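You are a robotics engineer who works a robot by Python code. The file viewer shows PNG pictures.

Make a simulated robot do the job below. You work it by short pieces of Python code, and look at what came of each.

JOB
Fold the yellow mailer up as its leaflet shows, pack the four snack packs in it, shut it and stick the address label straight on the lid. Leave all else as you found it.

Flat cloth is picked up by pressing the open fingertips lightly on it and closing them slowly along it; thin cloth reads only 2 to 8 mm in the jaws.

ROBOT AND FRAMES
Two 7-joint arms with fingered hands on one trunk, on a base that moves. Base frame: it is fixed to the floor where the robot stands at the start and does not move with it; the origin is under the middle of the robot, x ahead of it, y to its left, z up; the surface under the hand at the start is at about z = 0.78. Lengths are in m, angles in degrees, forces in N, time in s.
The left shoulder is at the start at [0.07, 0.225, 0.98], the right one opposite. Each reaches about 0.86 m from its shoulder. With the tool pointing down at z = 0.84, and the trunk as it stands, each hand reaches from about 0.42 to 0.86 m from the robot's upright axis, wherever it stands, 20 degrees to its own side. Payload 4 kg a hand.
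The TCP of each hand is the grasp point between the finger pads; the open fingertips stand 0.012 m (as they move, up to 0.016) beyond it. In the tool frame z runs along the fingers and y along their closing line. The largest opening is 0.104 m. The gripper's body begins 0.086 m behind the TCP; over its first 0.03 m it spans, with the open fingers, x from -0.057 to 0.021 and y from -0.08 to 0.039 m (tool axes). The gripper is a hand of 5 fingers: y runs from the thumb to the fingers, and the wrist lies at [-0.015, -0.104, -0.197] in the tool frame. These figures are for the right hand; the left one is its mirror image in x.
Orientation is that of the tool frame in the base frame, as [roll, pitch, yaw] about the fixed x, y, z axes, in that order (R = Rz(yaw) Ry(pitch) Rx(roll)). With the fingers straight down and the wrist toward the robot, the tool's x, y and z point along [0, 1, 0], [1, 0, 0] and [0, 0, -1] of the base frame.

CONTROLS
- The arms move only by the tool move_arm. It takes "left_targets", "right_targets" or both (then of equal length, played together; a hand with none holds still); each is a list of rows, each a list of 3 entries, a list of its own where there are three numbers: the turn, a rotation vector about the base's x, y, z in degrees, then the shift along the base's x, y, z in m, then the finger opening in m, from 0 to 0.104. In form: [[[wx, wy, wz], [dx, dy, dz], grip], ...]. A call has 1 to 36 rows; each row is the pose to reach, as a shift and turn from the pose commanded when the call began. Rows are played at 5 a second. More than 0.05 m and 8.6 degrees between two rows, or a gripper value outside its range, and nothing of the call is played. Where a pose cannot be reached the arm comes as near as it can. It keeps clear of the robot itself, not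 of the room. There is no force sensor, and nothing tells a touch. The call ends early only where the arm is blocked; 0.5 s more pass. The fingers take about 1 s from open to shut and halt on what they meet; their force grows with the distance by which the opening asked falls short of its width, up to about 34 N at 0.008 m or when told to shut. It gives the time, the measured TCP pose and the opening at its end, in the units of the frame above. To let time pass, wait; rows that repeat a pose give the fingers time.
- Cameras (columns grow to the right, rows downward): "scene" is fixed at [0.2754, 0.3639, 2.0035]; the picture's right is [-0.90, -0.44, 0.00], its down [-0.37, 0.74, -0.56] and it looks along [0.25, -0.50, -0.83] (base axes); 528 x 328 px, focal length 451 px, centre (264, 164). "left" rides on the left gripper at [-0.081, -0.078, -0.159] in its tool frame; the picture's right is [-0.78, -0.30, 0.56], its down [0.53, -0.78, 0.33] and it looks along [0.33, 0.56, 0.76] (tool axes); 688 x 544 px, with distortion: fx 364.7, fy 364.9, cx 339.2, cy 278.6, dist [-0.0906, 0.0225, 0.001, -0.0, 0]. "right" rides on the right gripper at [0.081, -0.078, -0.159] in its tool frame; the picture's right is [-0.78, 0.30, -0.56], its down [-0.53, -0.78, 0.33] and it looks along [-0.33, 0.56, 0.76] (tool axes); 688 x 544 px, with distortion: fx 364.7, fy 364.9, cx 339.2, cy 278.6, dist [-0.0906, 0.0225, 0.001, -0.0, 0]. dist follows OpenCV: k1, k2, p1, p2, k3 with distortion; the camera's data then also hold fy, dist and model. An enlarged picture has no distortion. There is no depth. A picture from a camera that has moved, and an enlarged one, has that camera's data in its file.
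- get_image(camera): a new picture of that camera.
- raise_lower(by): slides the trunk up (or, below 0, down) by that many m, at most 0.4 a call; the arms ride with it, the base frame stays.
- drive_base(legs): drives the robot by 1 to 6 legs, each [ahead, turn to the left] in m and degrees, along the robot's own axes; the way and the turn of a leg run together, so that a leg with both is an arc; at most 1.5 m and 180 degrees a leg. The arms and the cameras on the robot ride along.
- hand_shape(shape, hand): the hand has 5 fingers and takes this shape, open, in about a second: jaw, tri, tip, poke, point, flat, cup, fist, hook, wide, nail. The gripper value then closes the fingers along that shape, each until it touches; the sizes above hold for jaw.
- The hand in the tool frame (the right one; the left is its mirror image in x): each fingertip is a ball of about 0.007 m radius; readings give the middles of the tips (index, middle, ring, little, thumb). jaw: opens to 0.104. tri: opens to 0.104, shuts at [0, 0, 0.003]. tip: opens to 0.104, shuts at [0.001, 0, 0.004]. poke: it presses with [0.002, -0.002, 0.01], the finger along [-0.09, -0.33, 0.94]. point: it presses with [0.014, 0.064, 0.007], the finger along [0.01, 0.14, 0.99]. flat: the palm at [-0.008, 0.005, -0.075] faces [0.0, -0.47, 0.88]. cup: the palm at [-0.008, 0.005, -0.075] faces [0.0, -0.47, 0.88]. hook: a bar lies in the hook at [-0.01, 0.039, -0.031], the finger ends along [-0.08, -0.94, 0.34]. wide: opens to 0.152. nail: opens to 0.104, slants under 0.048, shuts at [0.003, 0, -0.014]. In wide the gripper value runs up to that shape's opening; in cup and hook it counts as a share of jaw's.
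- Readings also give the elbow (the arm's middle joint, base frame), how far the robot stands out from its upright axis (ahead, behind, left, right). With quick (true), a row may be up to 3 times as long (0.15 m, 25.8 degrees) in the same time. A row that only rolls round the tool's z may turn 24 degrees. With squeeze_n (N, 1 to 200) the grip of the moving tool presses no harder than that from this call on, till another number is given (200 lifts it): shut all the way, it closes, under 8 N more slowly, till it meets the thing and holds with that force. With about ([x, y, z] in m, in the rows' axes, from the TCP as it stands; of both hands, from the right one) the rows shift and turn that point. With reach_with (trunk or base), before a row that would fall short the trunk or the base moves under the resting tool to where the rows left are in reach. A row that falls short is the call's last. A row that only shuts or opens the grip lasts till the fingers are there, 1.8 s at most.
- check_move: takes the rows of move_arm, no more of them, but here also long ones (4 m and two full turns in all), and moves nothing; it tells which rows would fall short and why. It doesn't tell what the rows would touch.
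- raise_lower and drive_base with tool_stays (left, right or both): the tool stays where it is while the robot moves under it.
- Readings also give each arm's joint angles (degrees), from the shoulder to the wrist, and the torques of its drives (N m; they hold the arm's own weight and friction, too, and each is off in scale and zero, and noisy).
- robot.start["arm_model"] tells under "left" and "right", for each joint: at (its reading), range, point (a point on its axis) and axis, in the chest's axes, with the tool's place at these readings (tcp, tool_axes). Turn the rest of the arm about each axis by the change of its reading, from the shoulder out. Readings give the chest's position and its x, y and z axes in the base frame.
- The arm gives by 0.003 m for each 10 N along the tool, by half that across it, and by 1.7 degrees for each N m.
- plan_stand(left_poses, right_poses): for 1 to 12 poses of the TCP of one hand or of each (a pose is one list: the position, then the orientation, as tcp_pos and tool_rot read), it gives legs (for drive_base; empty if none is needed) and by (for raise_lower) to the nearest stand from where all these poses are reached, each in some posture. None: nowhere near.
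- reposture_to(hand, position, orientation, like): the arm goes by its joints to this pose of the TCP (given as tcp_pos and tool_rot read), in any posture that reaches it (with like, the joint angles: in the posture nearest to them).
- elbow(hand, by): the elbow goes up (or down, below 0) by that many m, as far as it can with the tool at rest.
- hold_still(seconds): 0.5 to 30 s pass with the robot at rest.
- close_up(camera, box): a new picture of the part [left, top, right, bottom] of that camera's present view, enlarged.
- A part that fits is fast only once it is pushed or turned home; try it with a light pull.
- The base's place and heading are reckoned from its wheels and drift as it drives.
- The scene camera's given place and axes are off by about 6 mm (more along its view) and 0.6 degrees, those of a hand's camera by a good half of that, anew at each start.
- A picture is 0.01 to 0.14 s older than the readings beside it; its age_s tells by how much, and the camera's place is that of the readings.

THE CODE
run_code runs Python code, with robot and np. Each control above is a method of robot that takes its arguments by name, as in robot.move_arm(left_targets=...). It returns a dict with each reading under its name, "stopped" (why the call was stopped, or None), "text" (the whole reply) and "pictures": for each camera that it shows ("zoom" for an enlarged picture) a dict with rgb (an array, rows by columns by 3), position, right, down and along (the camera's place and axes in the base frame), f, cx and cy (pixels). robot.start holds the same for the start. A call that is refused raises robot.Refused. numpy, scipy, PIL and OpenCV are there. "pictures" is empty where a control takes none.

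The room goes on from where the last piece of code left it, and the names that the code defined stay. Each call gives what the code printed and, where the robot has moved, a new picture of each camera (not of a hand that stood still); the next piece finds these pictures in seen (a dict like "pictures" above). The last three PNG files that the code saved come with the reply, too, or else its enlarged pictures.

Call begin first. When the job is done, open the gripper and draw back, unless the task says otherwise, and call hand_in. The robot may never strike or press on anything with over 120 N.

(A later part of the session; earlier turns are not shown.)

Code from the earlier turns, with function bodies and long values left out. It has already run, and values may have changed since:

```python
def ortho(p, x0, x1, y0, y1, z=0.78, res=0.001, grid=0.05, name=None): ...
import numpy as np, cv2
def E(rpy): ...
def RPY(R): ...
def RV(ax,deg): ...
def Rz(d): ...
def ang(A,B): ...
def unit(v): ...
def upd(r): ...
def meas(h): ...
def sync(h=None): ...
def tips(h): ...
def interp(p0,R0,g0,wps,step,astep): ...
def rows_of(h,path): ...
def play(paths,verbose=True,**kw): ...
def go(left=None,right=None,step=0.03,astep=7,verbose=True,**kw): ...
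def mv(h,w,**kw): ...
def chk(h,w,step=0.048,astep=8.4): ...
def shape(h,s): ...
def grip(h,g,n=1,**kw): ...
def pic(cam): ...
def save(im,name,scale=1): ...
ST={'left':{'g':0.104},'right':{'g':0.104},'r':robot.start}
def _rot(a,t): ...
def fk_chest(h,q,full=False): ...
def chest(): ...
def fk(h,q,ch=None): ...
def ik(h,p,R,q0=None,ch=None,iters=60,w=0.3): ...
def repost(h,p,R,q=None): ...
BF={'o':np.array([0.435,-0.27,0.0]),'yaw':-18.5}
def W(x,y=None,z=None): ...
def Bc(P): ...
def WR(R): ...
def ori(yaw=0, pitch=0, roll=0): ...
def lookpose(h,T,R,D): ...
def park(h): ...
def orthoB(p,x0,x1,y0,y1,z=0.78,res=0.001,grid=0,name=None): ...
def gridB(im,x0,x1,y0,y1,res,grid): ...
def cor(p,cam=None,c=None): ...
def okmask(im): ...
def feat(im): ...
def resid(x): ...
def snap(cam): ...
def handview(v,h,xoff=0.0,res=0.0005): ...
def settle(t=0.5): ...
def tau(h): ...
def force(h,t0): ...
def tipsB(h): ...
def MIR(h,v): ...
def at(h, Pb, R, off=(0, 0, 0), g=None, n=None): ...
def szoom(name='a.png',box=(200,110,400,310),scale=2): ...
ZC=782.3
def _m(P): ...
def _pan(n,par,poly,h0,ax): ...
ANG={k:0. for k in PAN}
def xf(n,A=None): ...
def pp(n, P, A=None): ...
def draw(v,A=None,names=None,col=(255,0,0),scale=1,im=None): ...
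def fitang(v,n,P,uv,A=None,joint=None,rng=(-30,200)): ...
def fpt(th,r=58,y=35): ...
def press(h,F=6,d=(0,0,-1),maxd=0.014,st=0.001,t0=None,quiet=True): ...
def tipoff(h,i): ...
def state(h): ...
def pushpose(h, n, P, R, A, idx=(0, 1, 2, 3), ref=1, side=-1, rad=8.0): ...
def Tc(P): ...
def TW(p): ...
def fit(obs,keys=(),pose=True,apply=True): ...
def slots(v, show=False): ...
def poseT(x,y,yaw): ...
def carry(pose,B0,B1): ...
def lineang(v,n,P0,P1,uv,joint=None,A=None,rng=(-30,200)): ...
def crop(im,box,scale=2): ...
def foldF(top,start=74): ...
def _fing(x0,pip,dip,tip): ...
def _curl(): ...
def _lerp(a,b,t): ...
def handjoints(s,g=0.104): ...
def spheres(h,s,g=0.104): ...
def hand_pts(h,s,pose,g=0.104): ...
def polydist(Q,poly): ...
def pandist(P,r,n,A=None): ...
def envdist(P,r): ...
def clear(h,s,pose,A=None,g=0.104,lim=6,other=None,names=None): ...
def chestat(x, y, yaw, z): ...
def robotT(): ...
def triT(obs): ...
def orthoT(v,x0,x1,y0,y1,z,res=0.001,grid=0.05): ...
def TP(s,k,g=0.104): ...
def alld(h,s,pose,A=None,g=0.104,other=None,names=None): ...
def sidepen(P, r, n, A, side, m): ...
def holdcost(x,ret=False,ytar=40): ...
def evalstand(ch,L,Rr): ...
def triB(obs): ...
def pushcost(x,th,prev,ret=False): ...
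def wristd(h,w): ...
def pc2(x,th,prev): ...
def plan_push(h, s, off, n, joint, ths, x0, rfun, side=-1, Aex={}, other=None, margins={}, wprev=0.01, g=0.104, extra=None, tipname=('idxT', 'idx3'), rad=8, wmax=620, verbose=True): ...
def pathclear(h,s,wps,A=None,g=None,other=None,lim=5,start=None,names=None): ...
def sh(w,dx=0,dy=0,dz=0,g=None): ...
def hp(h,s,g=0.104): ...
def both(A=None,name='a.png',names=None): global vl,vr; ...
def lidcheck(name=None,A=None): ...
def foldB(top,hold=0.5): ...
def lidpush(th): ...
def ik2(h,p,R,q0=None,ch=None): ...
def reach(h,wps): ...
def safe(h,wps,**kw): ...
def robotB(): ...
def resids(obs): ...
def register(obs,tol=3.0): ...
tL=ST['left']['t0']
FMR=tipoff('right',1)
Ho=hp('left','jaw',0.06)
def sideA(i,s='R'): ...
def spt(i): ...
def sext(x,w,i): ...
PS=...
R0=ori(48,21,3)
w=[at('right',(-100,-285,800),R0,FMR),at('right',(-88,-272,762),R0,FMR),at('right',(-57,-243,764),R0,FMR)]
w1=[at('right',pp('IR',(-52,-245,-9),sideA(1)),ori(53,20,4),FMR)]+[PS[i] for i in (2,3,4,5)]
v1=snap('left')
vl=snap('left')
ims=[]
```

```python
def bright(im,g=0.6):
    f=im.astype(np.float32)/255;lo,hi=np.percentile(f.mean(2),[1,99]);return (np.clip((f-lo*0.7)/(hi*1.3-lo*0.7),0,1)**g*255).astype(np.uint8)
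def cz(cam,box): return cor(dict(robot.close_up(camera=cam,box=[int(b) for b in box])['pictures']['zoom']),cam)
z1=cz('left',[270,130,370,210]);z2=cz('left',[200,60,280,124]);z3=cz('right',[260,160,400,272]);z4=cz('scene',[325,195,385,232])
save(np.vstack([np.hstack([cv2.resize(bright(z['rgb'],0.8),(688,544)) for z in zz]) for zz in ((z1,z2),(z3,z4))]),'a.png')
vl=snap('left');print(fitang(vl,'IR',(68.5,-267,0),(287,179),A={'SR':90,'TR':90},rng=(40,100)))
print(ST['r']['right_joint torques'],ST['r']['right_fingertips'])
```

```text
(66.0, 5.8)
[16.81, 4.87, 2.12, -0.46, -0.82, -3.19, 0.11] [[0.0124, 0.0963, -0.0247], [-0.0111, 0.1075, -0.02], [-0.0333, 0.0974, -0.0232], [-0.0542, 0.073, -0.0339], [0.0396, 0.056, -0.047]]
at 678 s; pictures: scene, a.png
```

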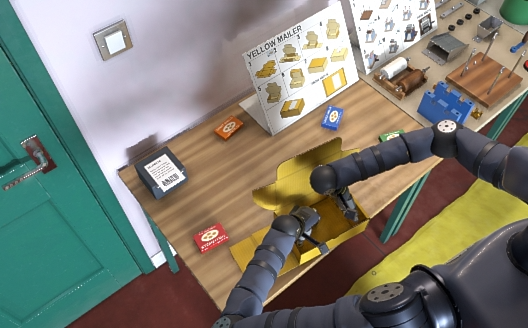

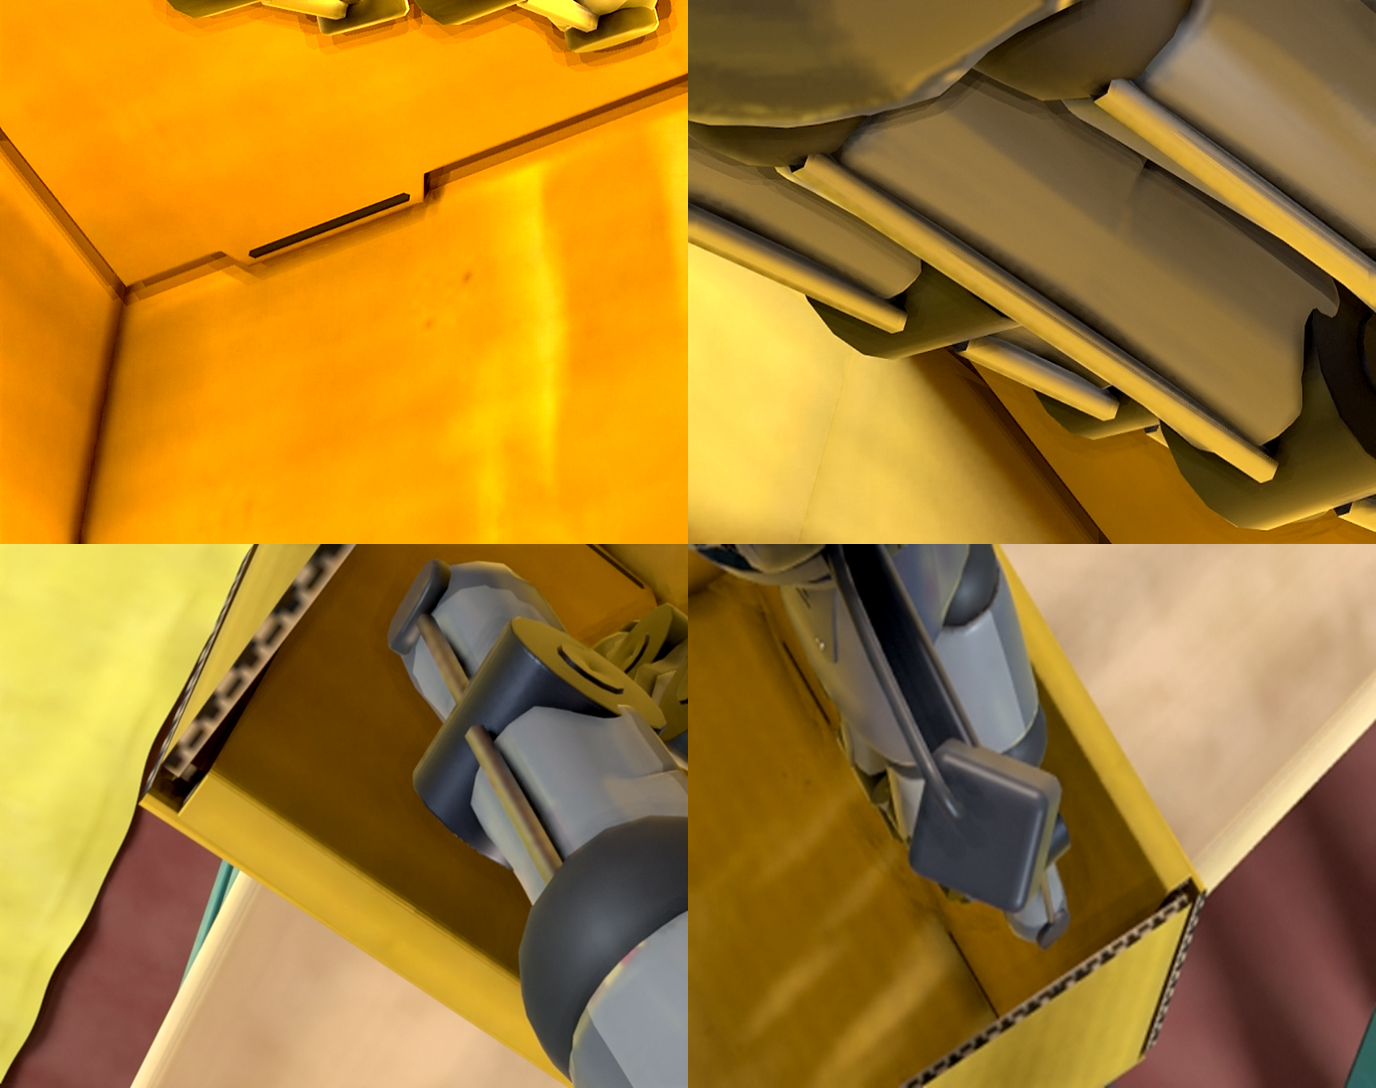

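```python
mv('left',(ST['left']['p']+[0,0,-0.004],None),verbose=False);settle();print(np.round(force('left',tL),1))
ims=[]
for i in range(4):
    mv('right',sh((ST['right']['p'],ST['right']['R']),0,-3,-1),verbose=False);settle()
    print(i,np.round(force('left',tL),1),ST['r']['right_joint torques'][5],tipsB('right')[:3].tolist())
    ims.append(cv2.resize(cz('left',[250,90,450,230])['rgb'],(688,482)))
    if ST['r']['right_joint torques'][5]<-5.5: break
while len(ims)<4: ims.append(ims[0]*0)
save(np.vstack([np.hstack(ims[:2]),np.hstack(ims[2:])]),'a.png')
```

```text
[-6.8  0.4 25.8]
0 [-7.6  0.9 25.5] -3.89 [[-29.7, -87.3, 815.2], [-6.3, -88.6, 804.3], [16.0, -89.0, 813.2]]
1 [-8.3  1.7 26.3] -4.06 [[-31.2, -88.1, 814.7], [-7.7, -89.4, 803.9], [14.5, -89.8, 812.9]]
2 [-6.9  0.7 26.1] -4.64 [[-30.4, -88.1, 814.0], [-6.9, -89.2, 803.2], [13.7, -89.7, 811.8]]
3 [-8.5 -0.1 27.9] -4.77 [[-29.6, -91.3, 811.9], [-7.1, -93.3, 801.6], [16.0, -92.4, 810.5]]
at 684 s; pictures: scene, right, a.png
```

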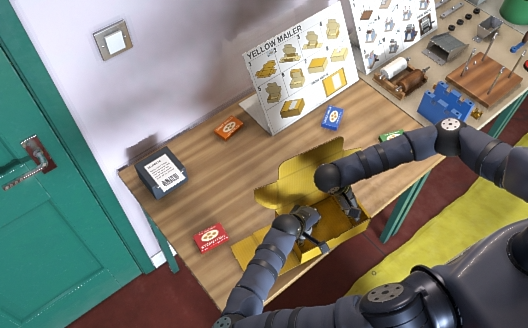

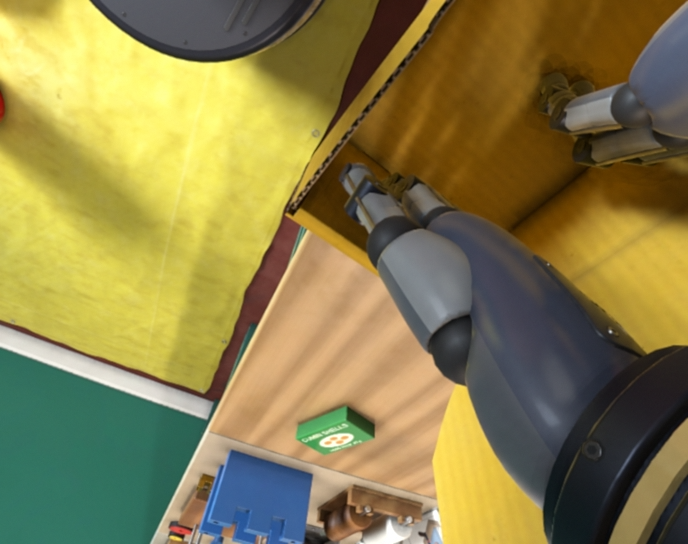

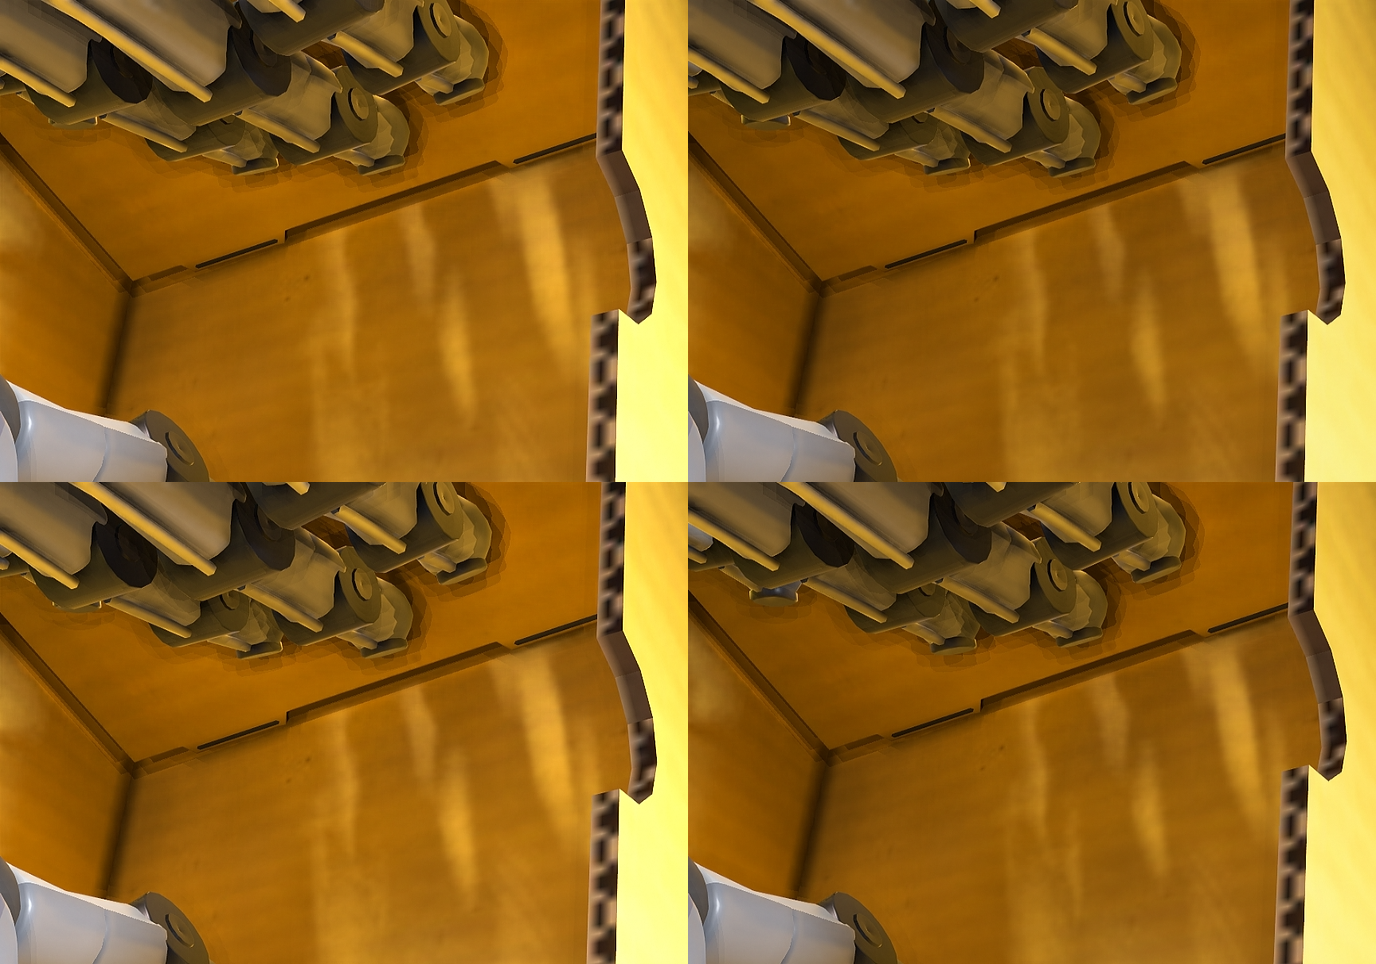

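```python
mv('right',[sh(PS[14],0,0,0),PS[13],PS[12],PS[11]],step=0.006,astep=4);v1=snap('left')
mv('right',[PS[10],PS[9],PS[8],PS[7],sh(PS[7],0,-30,50)],step=0.012,astep=5)
mv('left',(ST['left']['p']+[0,0,0.005],None),verbose=False)
vl=snap('left');vr=snap('right');save(np.hstack([v1['rgb'],draw(vl,{'SR':80,'TR':60,'IR':60})]),'a.png')
```

```text
right pos [ 0.282  -0.3647  0.8795] err mm [-1.7  2.5  2.7] deg 0.2 gap 0.0961 q [71.9, 17.0, -92.5, 95.3, 71.2, -89.5, -7.2]
right pos [ 0.2529 -0.3942  0.9261] err mm [-1.4  1.6  0.1] deg 0.1 gap 0.0961 q [63.8, 47.9, -77.0, 114.9, 82.5, -62.0, -21.8]
at 694 s; pictures: scene, right, a.png
```

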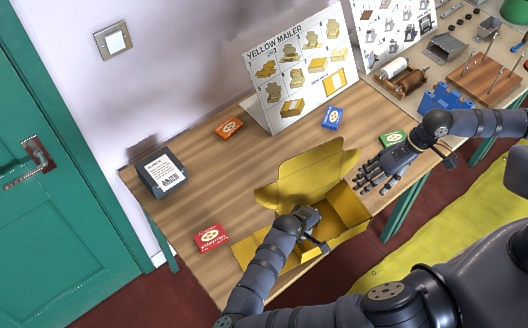

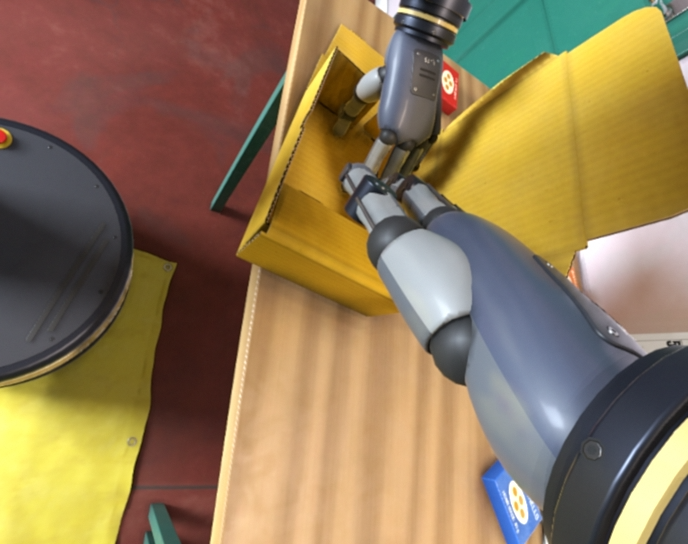

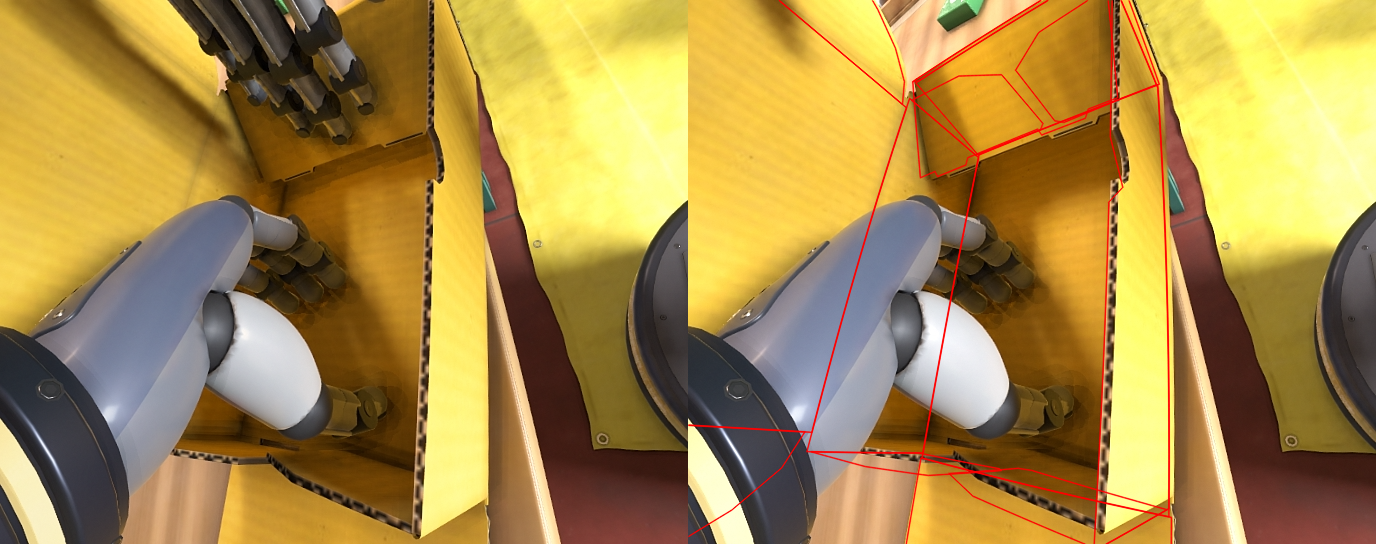

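```python
ANG.update(SR=82,TR=60,IR=60)
fit([(vr,'base',(-74.5,-116,-1),(238,254)),(vr,'base',(74,-116,-1),(368,316)),(vr,'F',(-146.5,113,0),(336,49)),(vl,'F',(-146.5,14,0),(428,181)),(vl,'F',(-146.5,113,0),(415,534))])
mv('right',sh((ST['right']['p'],ST['right']['R']),0,-10,10),verbose=False)
shape('right','jaw')
Ho=hp('left','jaw',0.06)
def jawstep(h,al,psi,L,clr,x0=-5):
    s=-1 if h=='right' else 1;S='R' if h=='right' else 'L';A={'S'+S:al,'T'+S:psi/2,'I'+S:psi/2}
    Pf=pp('I'+S,(0,s*(195.5+L),-8),A);yt=116+8+clr+(Pf[2]-ZC)/np.tan(np.radians(al))
    g=(yt-abs(Pf[1])-14.5)/1000
    return (W(x0/1000,s*(yt+abs(Pf[1]))/2000,(Pf[2]+4)/1000),ori(-90*s,0),g,None),A
JS=[jawstep('right',*a) for a in ((82,100,54,14),(83,115,54,12),(85,130,56,9),(87,143,58,6),(89,153,60,3))]
for w,A in JS: print(np.round(Bc(w[0])*1000),round(w[2],3),reach('right',[w]),clear('right','jaw',w,A,g=w[2],other=Ho,lim=8))
w0=[sh(JS[0][0],0,-10,50,g=JS[0][0][2])]
print(pathclear('right','jaw',w0+[JS[0][0]],other=Ho));print(chk('right',w0+[w for w,A in JS])[:200])
save(np.hstack([draw(vl),draw(vr)]),'a.png')
```

```text
box in table frame [-43.8   7.7] yaw -16.08 {} res [1.3 4.6 6.1 9.  1.5]
[  -5. -109.  870.] 0.068 ['45'] IR:midT=-0
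[  -5. -105.  854.] 0.064 ['47'] IR:midT=-0
[  -5. -102.  837.] 0.057 ['49'] IR:midT=-0
[  -5. -101.  822.] 0.047 ['50'] IR:midT=-0 SR:thT=6
[  -5. -102.  812.] 0.037 ['52'] IR:midT=-0 SR:thT=3
clear
every row is in reach
right fingertips at the last pose, as now bent (base frame): [[0.362, -0.278, 0.809], [0.376, -0.288, 0.808], [0.39, -0.296, 0.812], [0.402, -0.307, 0.832], [0.298, -0.377, 0.81]
at 696 s; pictures: scene, right, a.png
```

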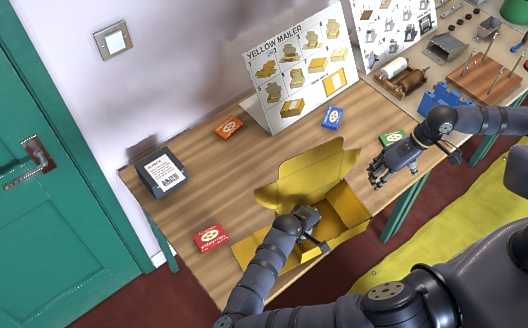

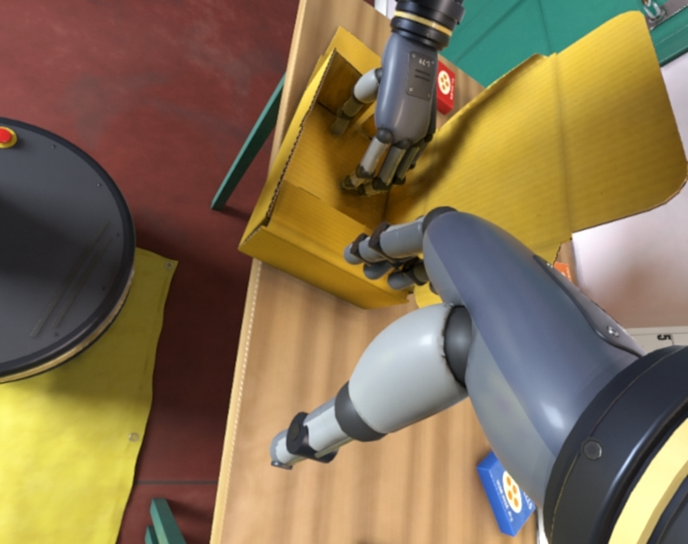

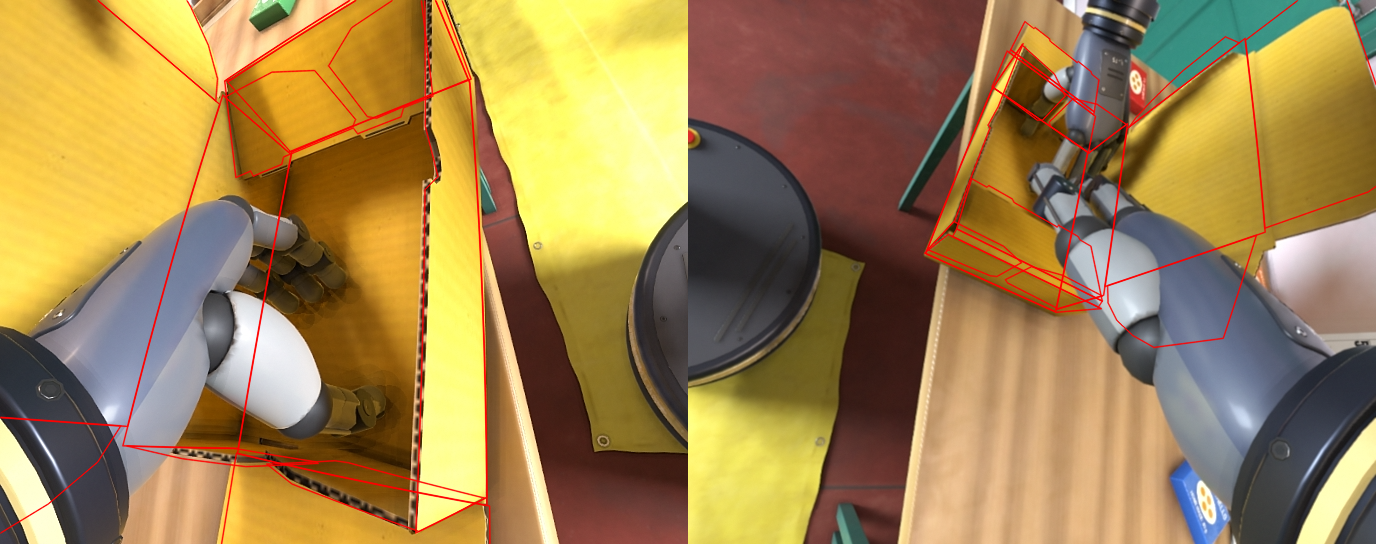

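```python
grip('right',JS[0][0][2],verbose=False)
mv('right',w0+[JS[0][0]],step=0.015)
for w,A in JS[1:]:
    mv('right',[(None,None,w[2]),(w[0],w[1],w[2])],step=0.006,verbose=False)
settle();state('right');print(np.round(force('left',tL),1))
vl=snap('left');vr=snap('right');save(np.hstack([draw(vl,JS[-1][1],['IR','base']),draw(vr,JS[-1][1],['SR','IR','base'])]),'a.png')
```

```text
right pos [ 0.3292 -0.3342  0.8692] err mm [-0.   1.9 -0.3] deg 0.3 gap 0.066 q [58.7, 31.7, -79.2, 98.5, 83.3, -55.7, -34.8]
right tcp [  -6.2 -101.9  812.8] cmd [  -5.  -101.6  811.7] gap 0.036 tips [[-12.3, -77.2, 808.9], [4.2, -75.9, 809.0], [20.2, -79.0, 812.7], [35.7, -80.2, 824.8], [-6.1, -127.2, 809.6]]
[-4.7 -2.  19.2]
at 707 s; pictures: scene, right, a.png
```

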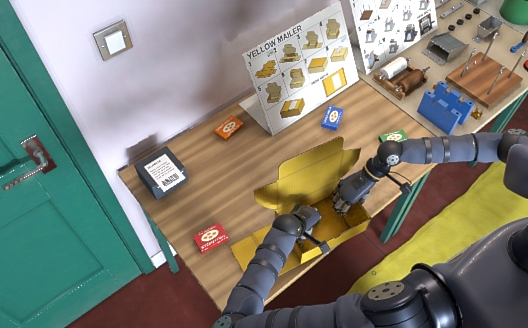

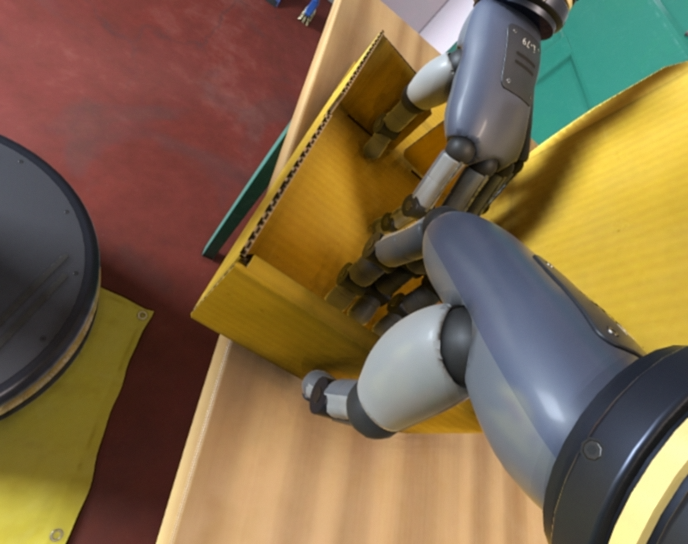

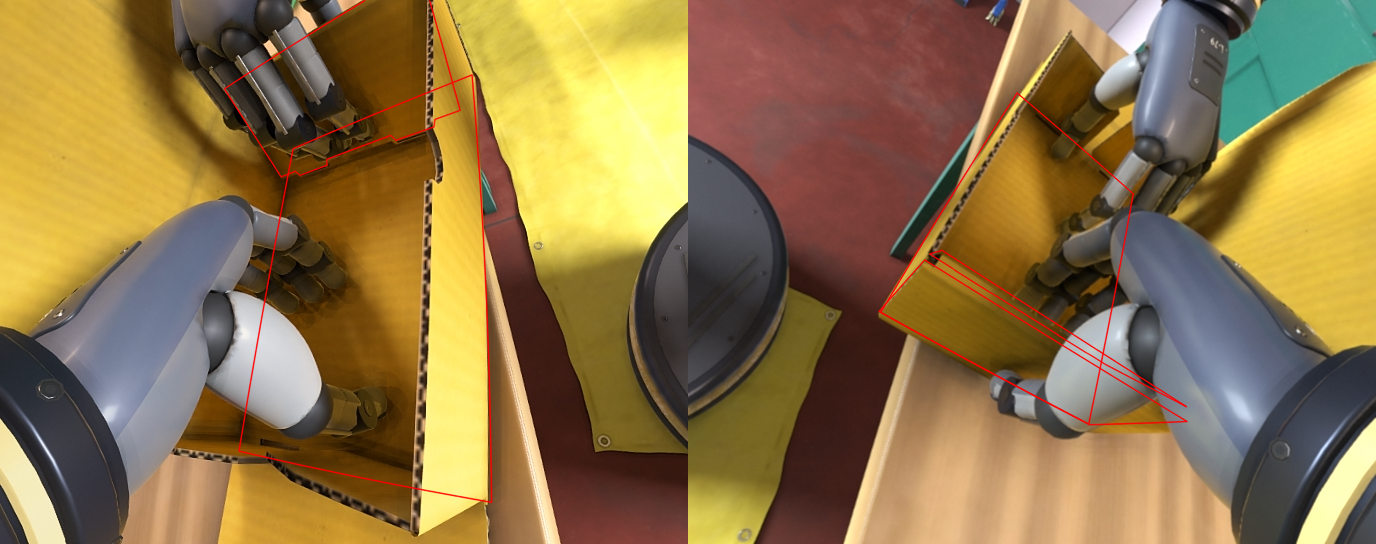

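```python
mv('right',sh((ST['right']['p'],ST['right']['R']),0,0,-8),step=0.004,verbose=False)
mv('left',(ST['left']['p']+[0,0,0.005],None),verbose=False);settle();print(np.round(force('left',tL),1));state('right')
ims=[]
for g in (0.028,0.021,0.012,0.0):
    mv('right',sh((ST['right']['p'],ST['right']['R']),0,-2,0,g=g),verbose=False,squeeze_n=200);settle(0.6)
    print(g,ST['r']['right_finger_gap'],np.round(force('left',tL),1),tipsB('right')[[0,1,4]].tolist())
    ims.append(cv2.resize(cz('left',[230,70,450,230])['rgb'],(688,500)))
save(np.vstack([np.hstack(ims[:2]),np.hstack(ims[2:])]),'a.png')
```

```text
[-2.1 -1.6  7.3]
right tcp [  -7.3 -100.9  802.9] cmd [  -5.  -101.6  803.7] gap 0.036 tips [[-13.4, -76.3, 799.0], [3.1, -75.0, 799.0], [19.1, -78.0, 802.7], [34.7, -79.2, 814.8], [-7.2, -126.2, 799.8]]
0.028 0.0254 [-1.4  2.2  6.5] [[-11.8, -85.0, 799.3], [5.2, -83.1, 798.7], [-5.9, -119.1, 800.4]]
0.021 0.0213 [-1.7  2.7  6.5] [[-11.0, -87.1, 800.6], [4.3, -87.1, 800.9], [-4.7, -119.7, 801.9]]
0.012 0.0141 [-2.1  3.9  7.9] [[-10.4, -97.6, 798.7], [6.9, -95.9, 799.7], [-4.6, -117.1, 800.9]]
0.0 0.0113 [-3.7  3.2 10.1] [[-14.4, -99.4, 797.6], [6.9, -99.0, 799.3], [-5.6, -116.8, 800.3]]
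at 714 s; pictures: scene, right, left, a.png
```

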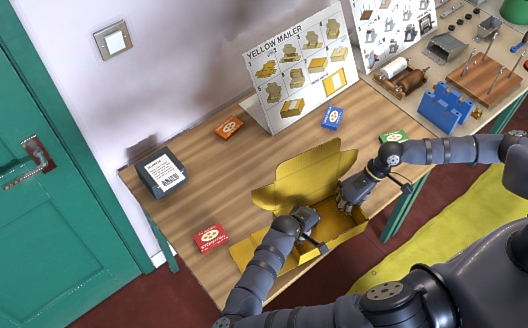

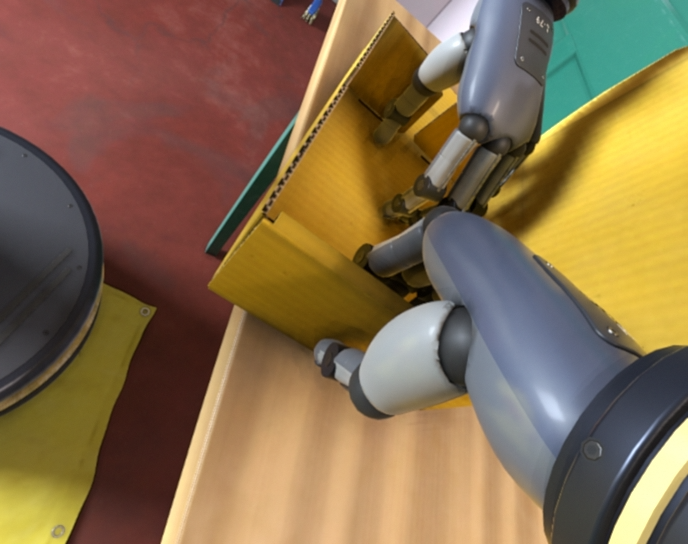

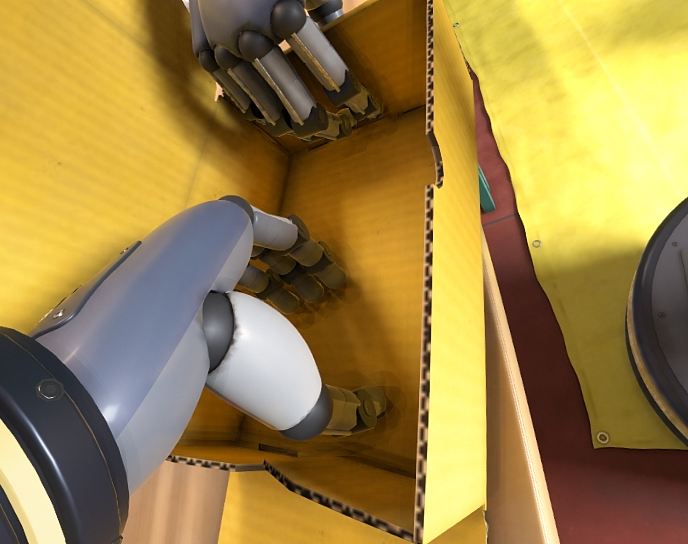

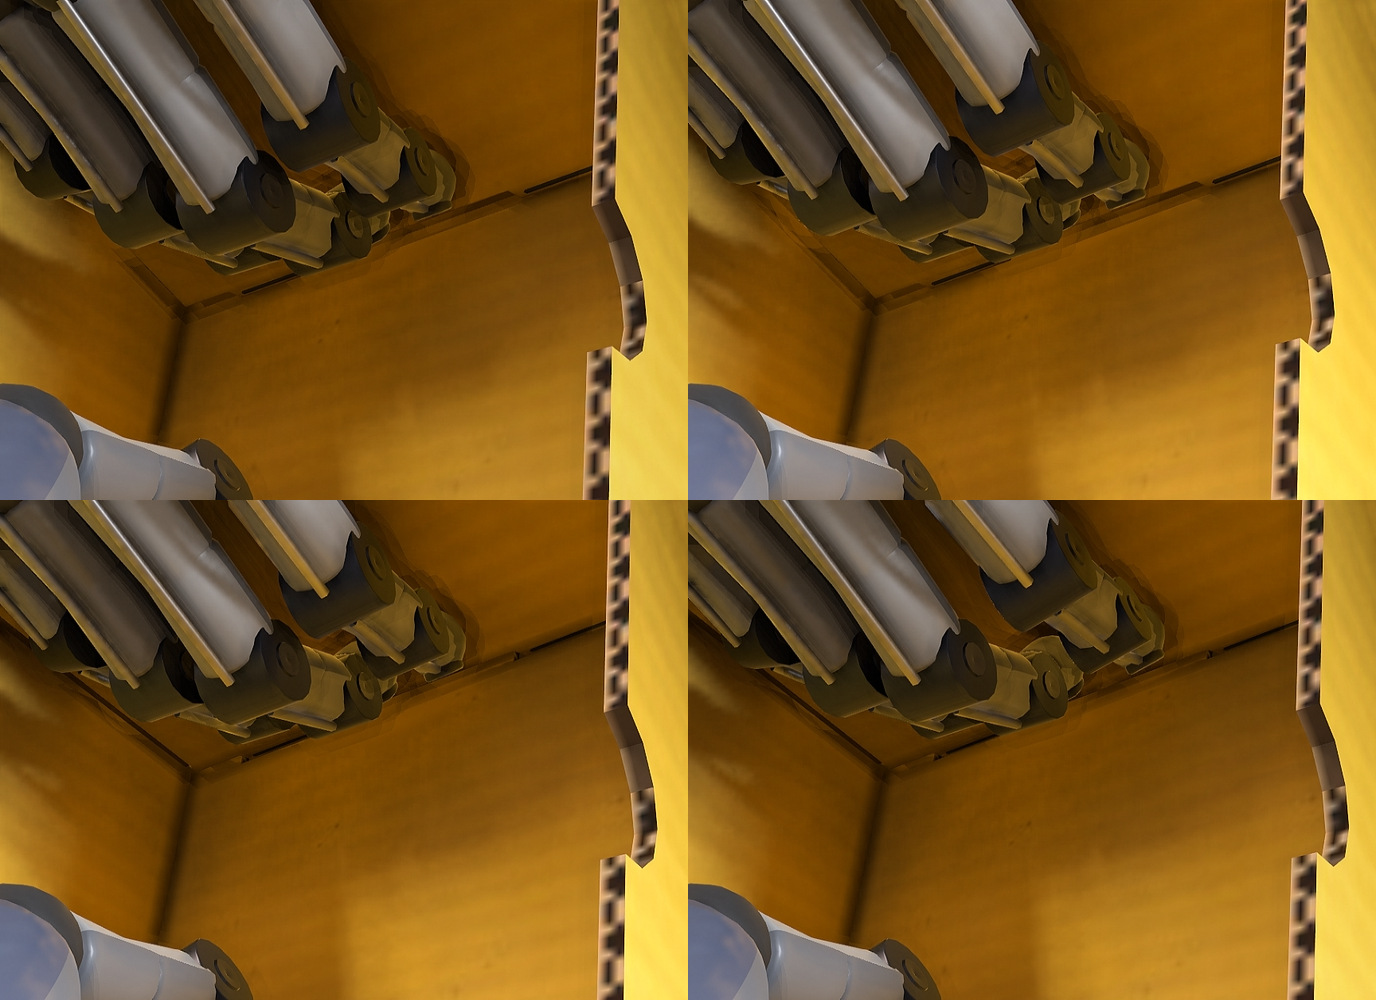

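```python
settle(1)
mv('right',(None,None,0.045),verbose=False);settle(0.6)
z1=cz('left',[250,80,450,200])
mv('right',[sh((ST['right']['p'],ST['right']['R']),0,0,85),(W(-0.03,-0.15,0.93),ori(75,0))],step=0.015)
z2=cz('left',[250,80,450,200]);vl=snap('left');vr=snap('right');ANG.update(SR=90,TR=90,IR=90)
save(np.hstack([z1['rgb'],z2['rgb']]),'a.png')
```

```text
right pos [ 0.2849 -0.3543  0.9304] err mm [-0.2  1.4  0.4] deg 0.2 gap 0.0455 q [61.7, 44.0, -76.6, 116.8, 75.0, -56.2, -10.0]
at 722 s; pictures: scene, right, a.png
```

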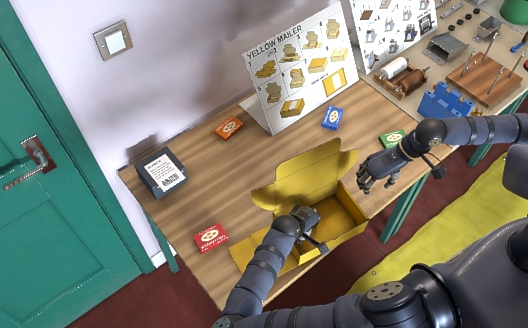

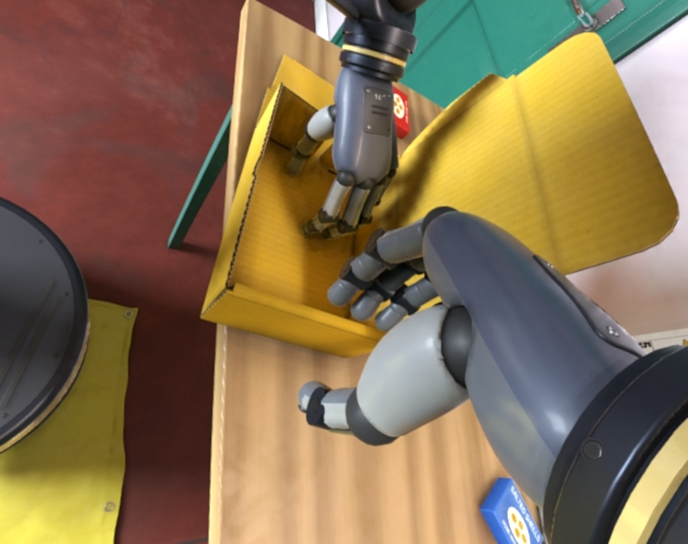

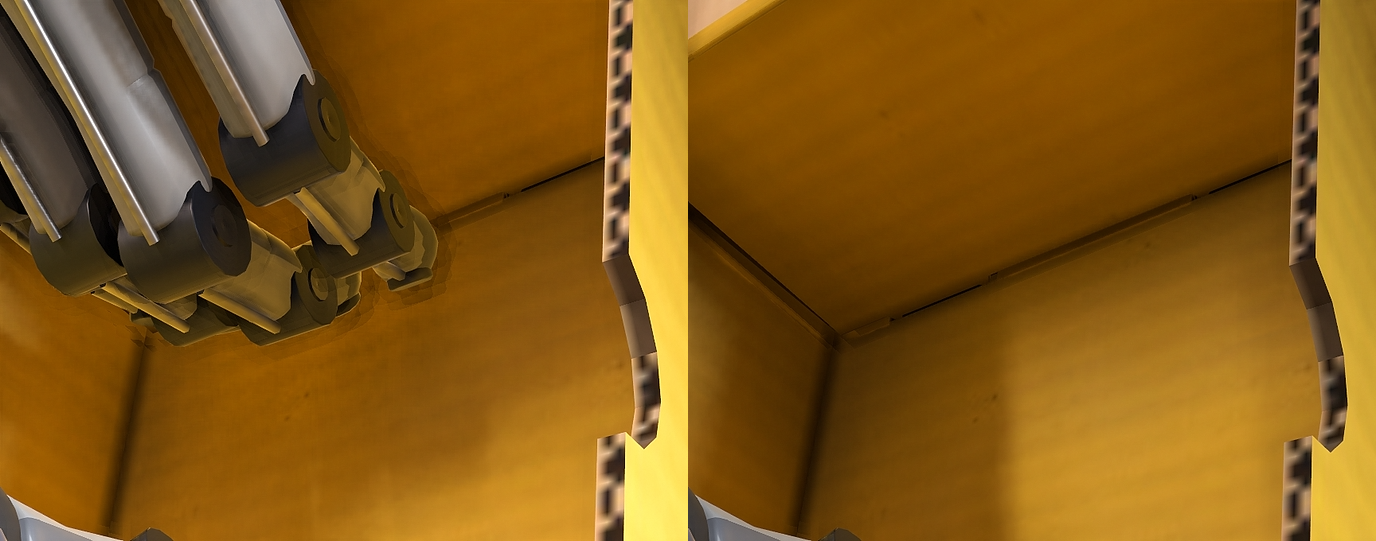

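```python
fit([(vr,'base',(-74.5,-116,-1),(201,317)),(vr,'F',(-146.5,113,0),(279,83)),(vr,'IL',(-69,267),(283,54)),(vl,'F',(-146.5,14,0),(428,185)),(vl,'F',(-146.5,113,0),(416,540))],apply=False)
z=cz('right',[180,250,380,400]);save(draw(z,None,['SR','TR','IR','F']),'b.png')
```

```text
box in table frame [-42.1  13.4] yaw -16.63 {} res [2.5 1.9 2.  5.6 0.9]
at 722 s; pictures: b.png
```

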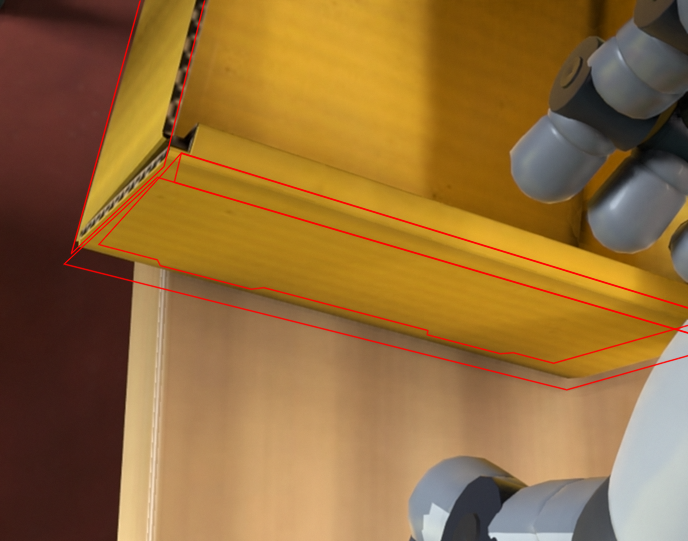

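```python
BF.update(poseT(-42.1,13.4,-16.63))
MT=(tipoff('right',0)+tipoff('right',1))/2;R=ori(90,0)
mv('right',[at('right',(0,-109.5,890),R,MT),at('right',(0,-109.5,869),R,MT)],step=0.015)
z1=cz('left',[280,100,440,180])
press('right',20,st=0.0015,maxd=0.018,quiet=False);state('right')
z2=cz('left',[280,100,440,180])
mv('right',at('right',(0,-109.5,890),R,MT),step=0.01)
z3=cz('left',[280,100,440,180])
save(np.vstack([z['rgb'][130:400] for z in (z1,z2,z3)]),'a.png',1.4)
```

```text
right pos [ 0.3159 -0.3551  0.8738] err mm [-0.8  1.5  0.9] deg 0.2 gap 0.0455 q [59.1, 35.6, -78.5, 100.3, 85.6, -56.0, -37.0]
1.5 [  -2.8 -138.   872.3] [ 0.  -1.6  1.1]
3.0 [  -3.1 -139.1  871. ] [ 0.  -1.1  0.8]
4.5 [  -3.3 -137.6  868.8] [ 0.6 -0.5  2. ]
6.0 [  -3.4 -137.9  868.5] [-0.2 -0.5  4.5]
7.5 [  -3.4 -136.5  867.5] [-0.7 -0.   7.7]
9.0 [  -3.7 -136.9  867.7] [-1.2  0.4 10.5]
10.5 [  -3.3 -136.5  867.3] [-0.1 -0.2 12.2]
12.0 [  -4.2 -136.4  867.8] [-0.1  0.4 14. ]
13.5 [  -4.5 -136.4  867.7] [-1.8  1.3 16.9]
15.0 [  -3.  -136.1  867.4] [-1.8  0.1 17.3]
16.5 [  -2.1 -136.5  860.5] [0.7 4.3 6.6]
18.0 [  -2.7 -134.2  858.8] [2.1 7.7 5.2]
press right moved 18.0 F [2.1 7.7 5.2] tips z [854.9 855.2 858.3 871.9 854.8]
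right tcp [  -2.7 -134.2  858.8] cmd [  -2.4 -138.5  854.9] gap 0.0457 tips [[-9.2, -105.0, 854.9], [7.6, -104.5, 855.2], [24.1, -104.1, 858.3], [40.1, -102.5, 871.9], [-2.0, -165.5, 854.8]]
right pos [ 0.3171 -0.3562  0.8929] err mm [ 0.4  0.4 -1. ] deg 0.3 gap 0.0453 q [61.2, 36.1, -78.2, 101.8, 86.5, -57.2, -35.3]
at 738 s; pictures: scene, right, a.png
```

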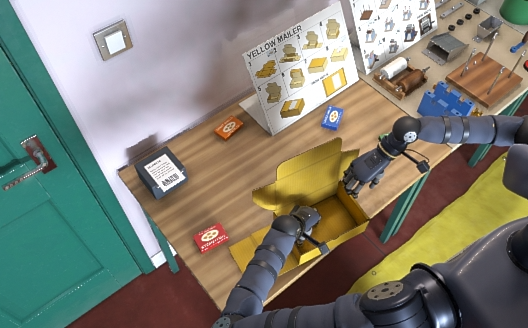

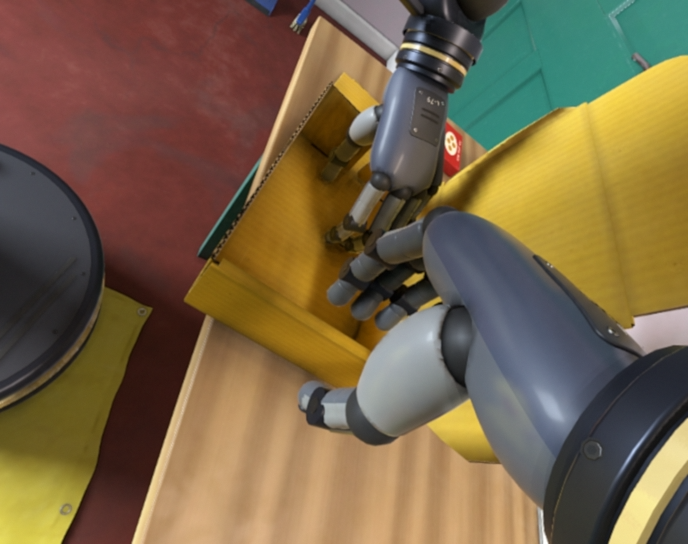

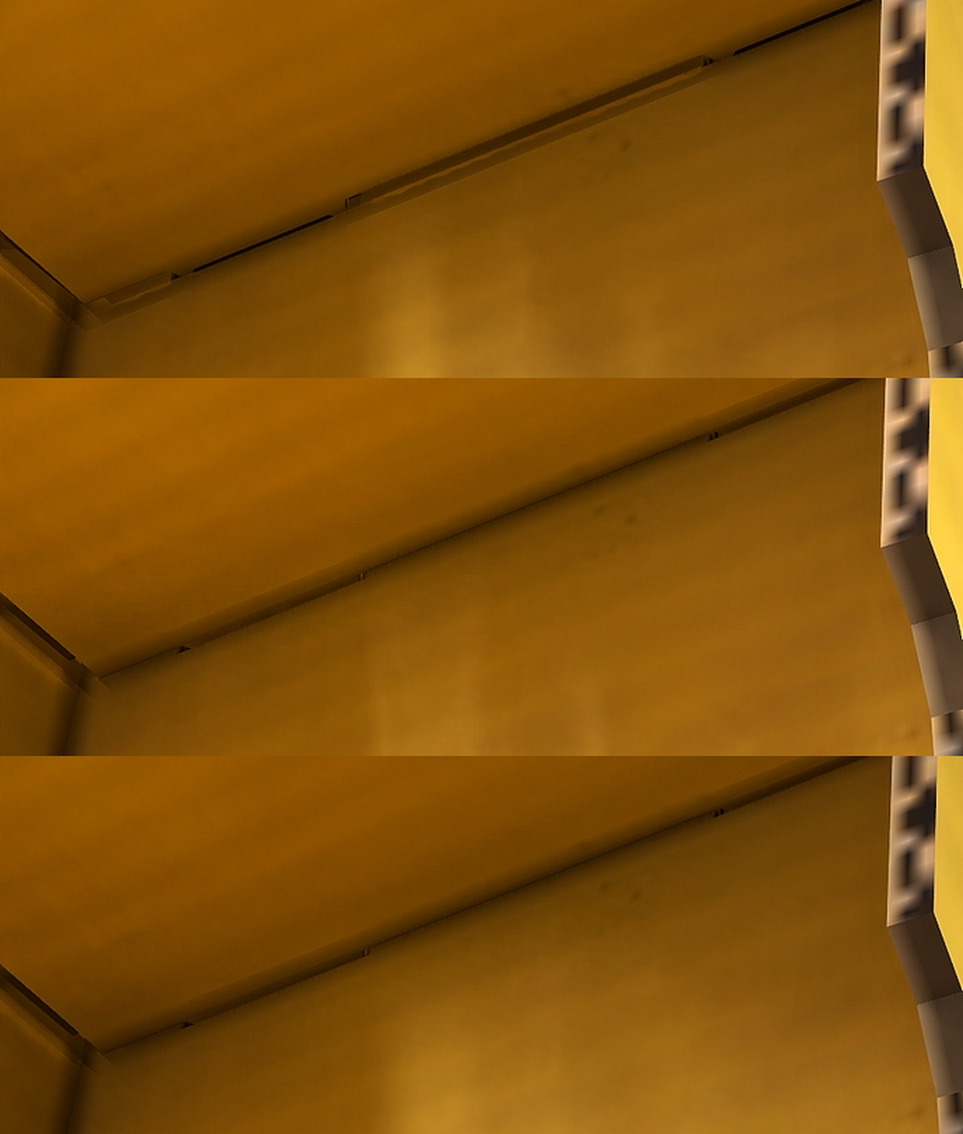

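```python
mv('left',[(ST['left']['p']+[0,0,0.10],None),(W(-0.05,0.16,0.94),ori(-62,0))],step=0.02)
mv('right',(W(-0.04,-0.19,0.93),ori(70,0)),step=0.02)
r=upd(robot.drive_base(legs=[[0,25]],tool_stays='both'));print(r['stopped']);settle(1);sync();print(robotT(),robotB());state('left');state('right')
both()
```

```text
left pos [ 0.45   -0.0862  0.9388] err mm [-1.2 -0.4 -1.2] deg 0.2 gap 0.0606 q [39.0, 83.7, -56.5, 126.1, 90.5, -44.2, -24.8]
right pos [ 0.2567 -0.3772  0.9305] err mm [ 0.5 -0.6  0.5] deg 0.6 gap 0.0453 q [59.6, 51.1, -75.5, 121.8, 72.3, -54.3, -5.5]
None
(array([-499.,   57.]), 5.5, 1.2341) (array([-451.,  -89.]), 22.1)
left tcp [-49.8 159.7 939.9] cmd [-49.8 159.7 939.9] gap 0.0606 tips [[-38.1, 124.3, 935.9], [-22.6, 131.3, 935.7], [-8.3, 138.9, 939.9], [6.3, 143.9, 951.4], [-67.5, 193.8, 937.0]]
right tcp [ -40.2 -190.3  932.6] cmd [ -40.2 -190.3  932.6] gap 0.0453 tips [[-36.4, -160.8, 928.5], [-20.2, -165.6, 929.6], [-4.7, -171.2, 931.5], [11.0, -175.0, 945.0], [-50.1, -218.1, 929.2]]
at 749 s; pictures: scene, right, left, a.png
```

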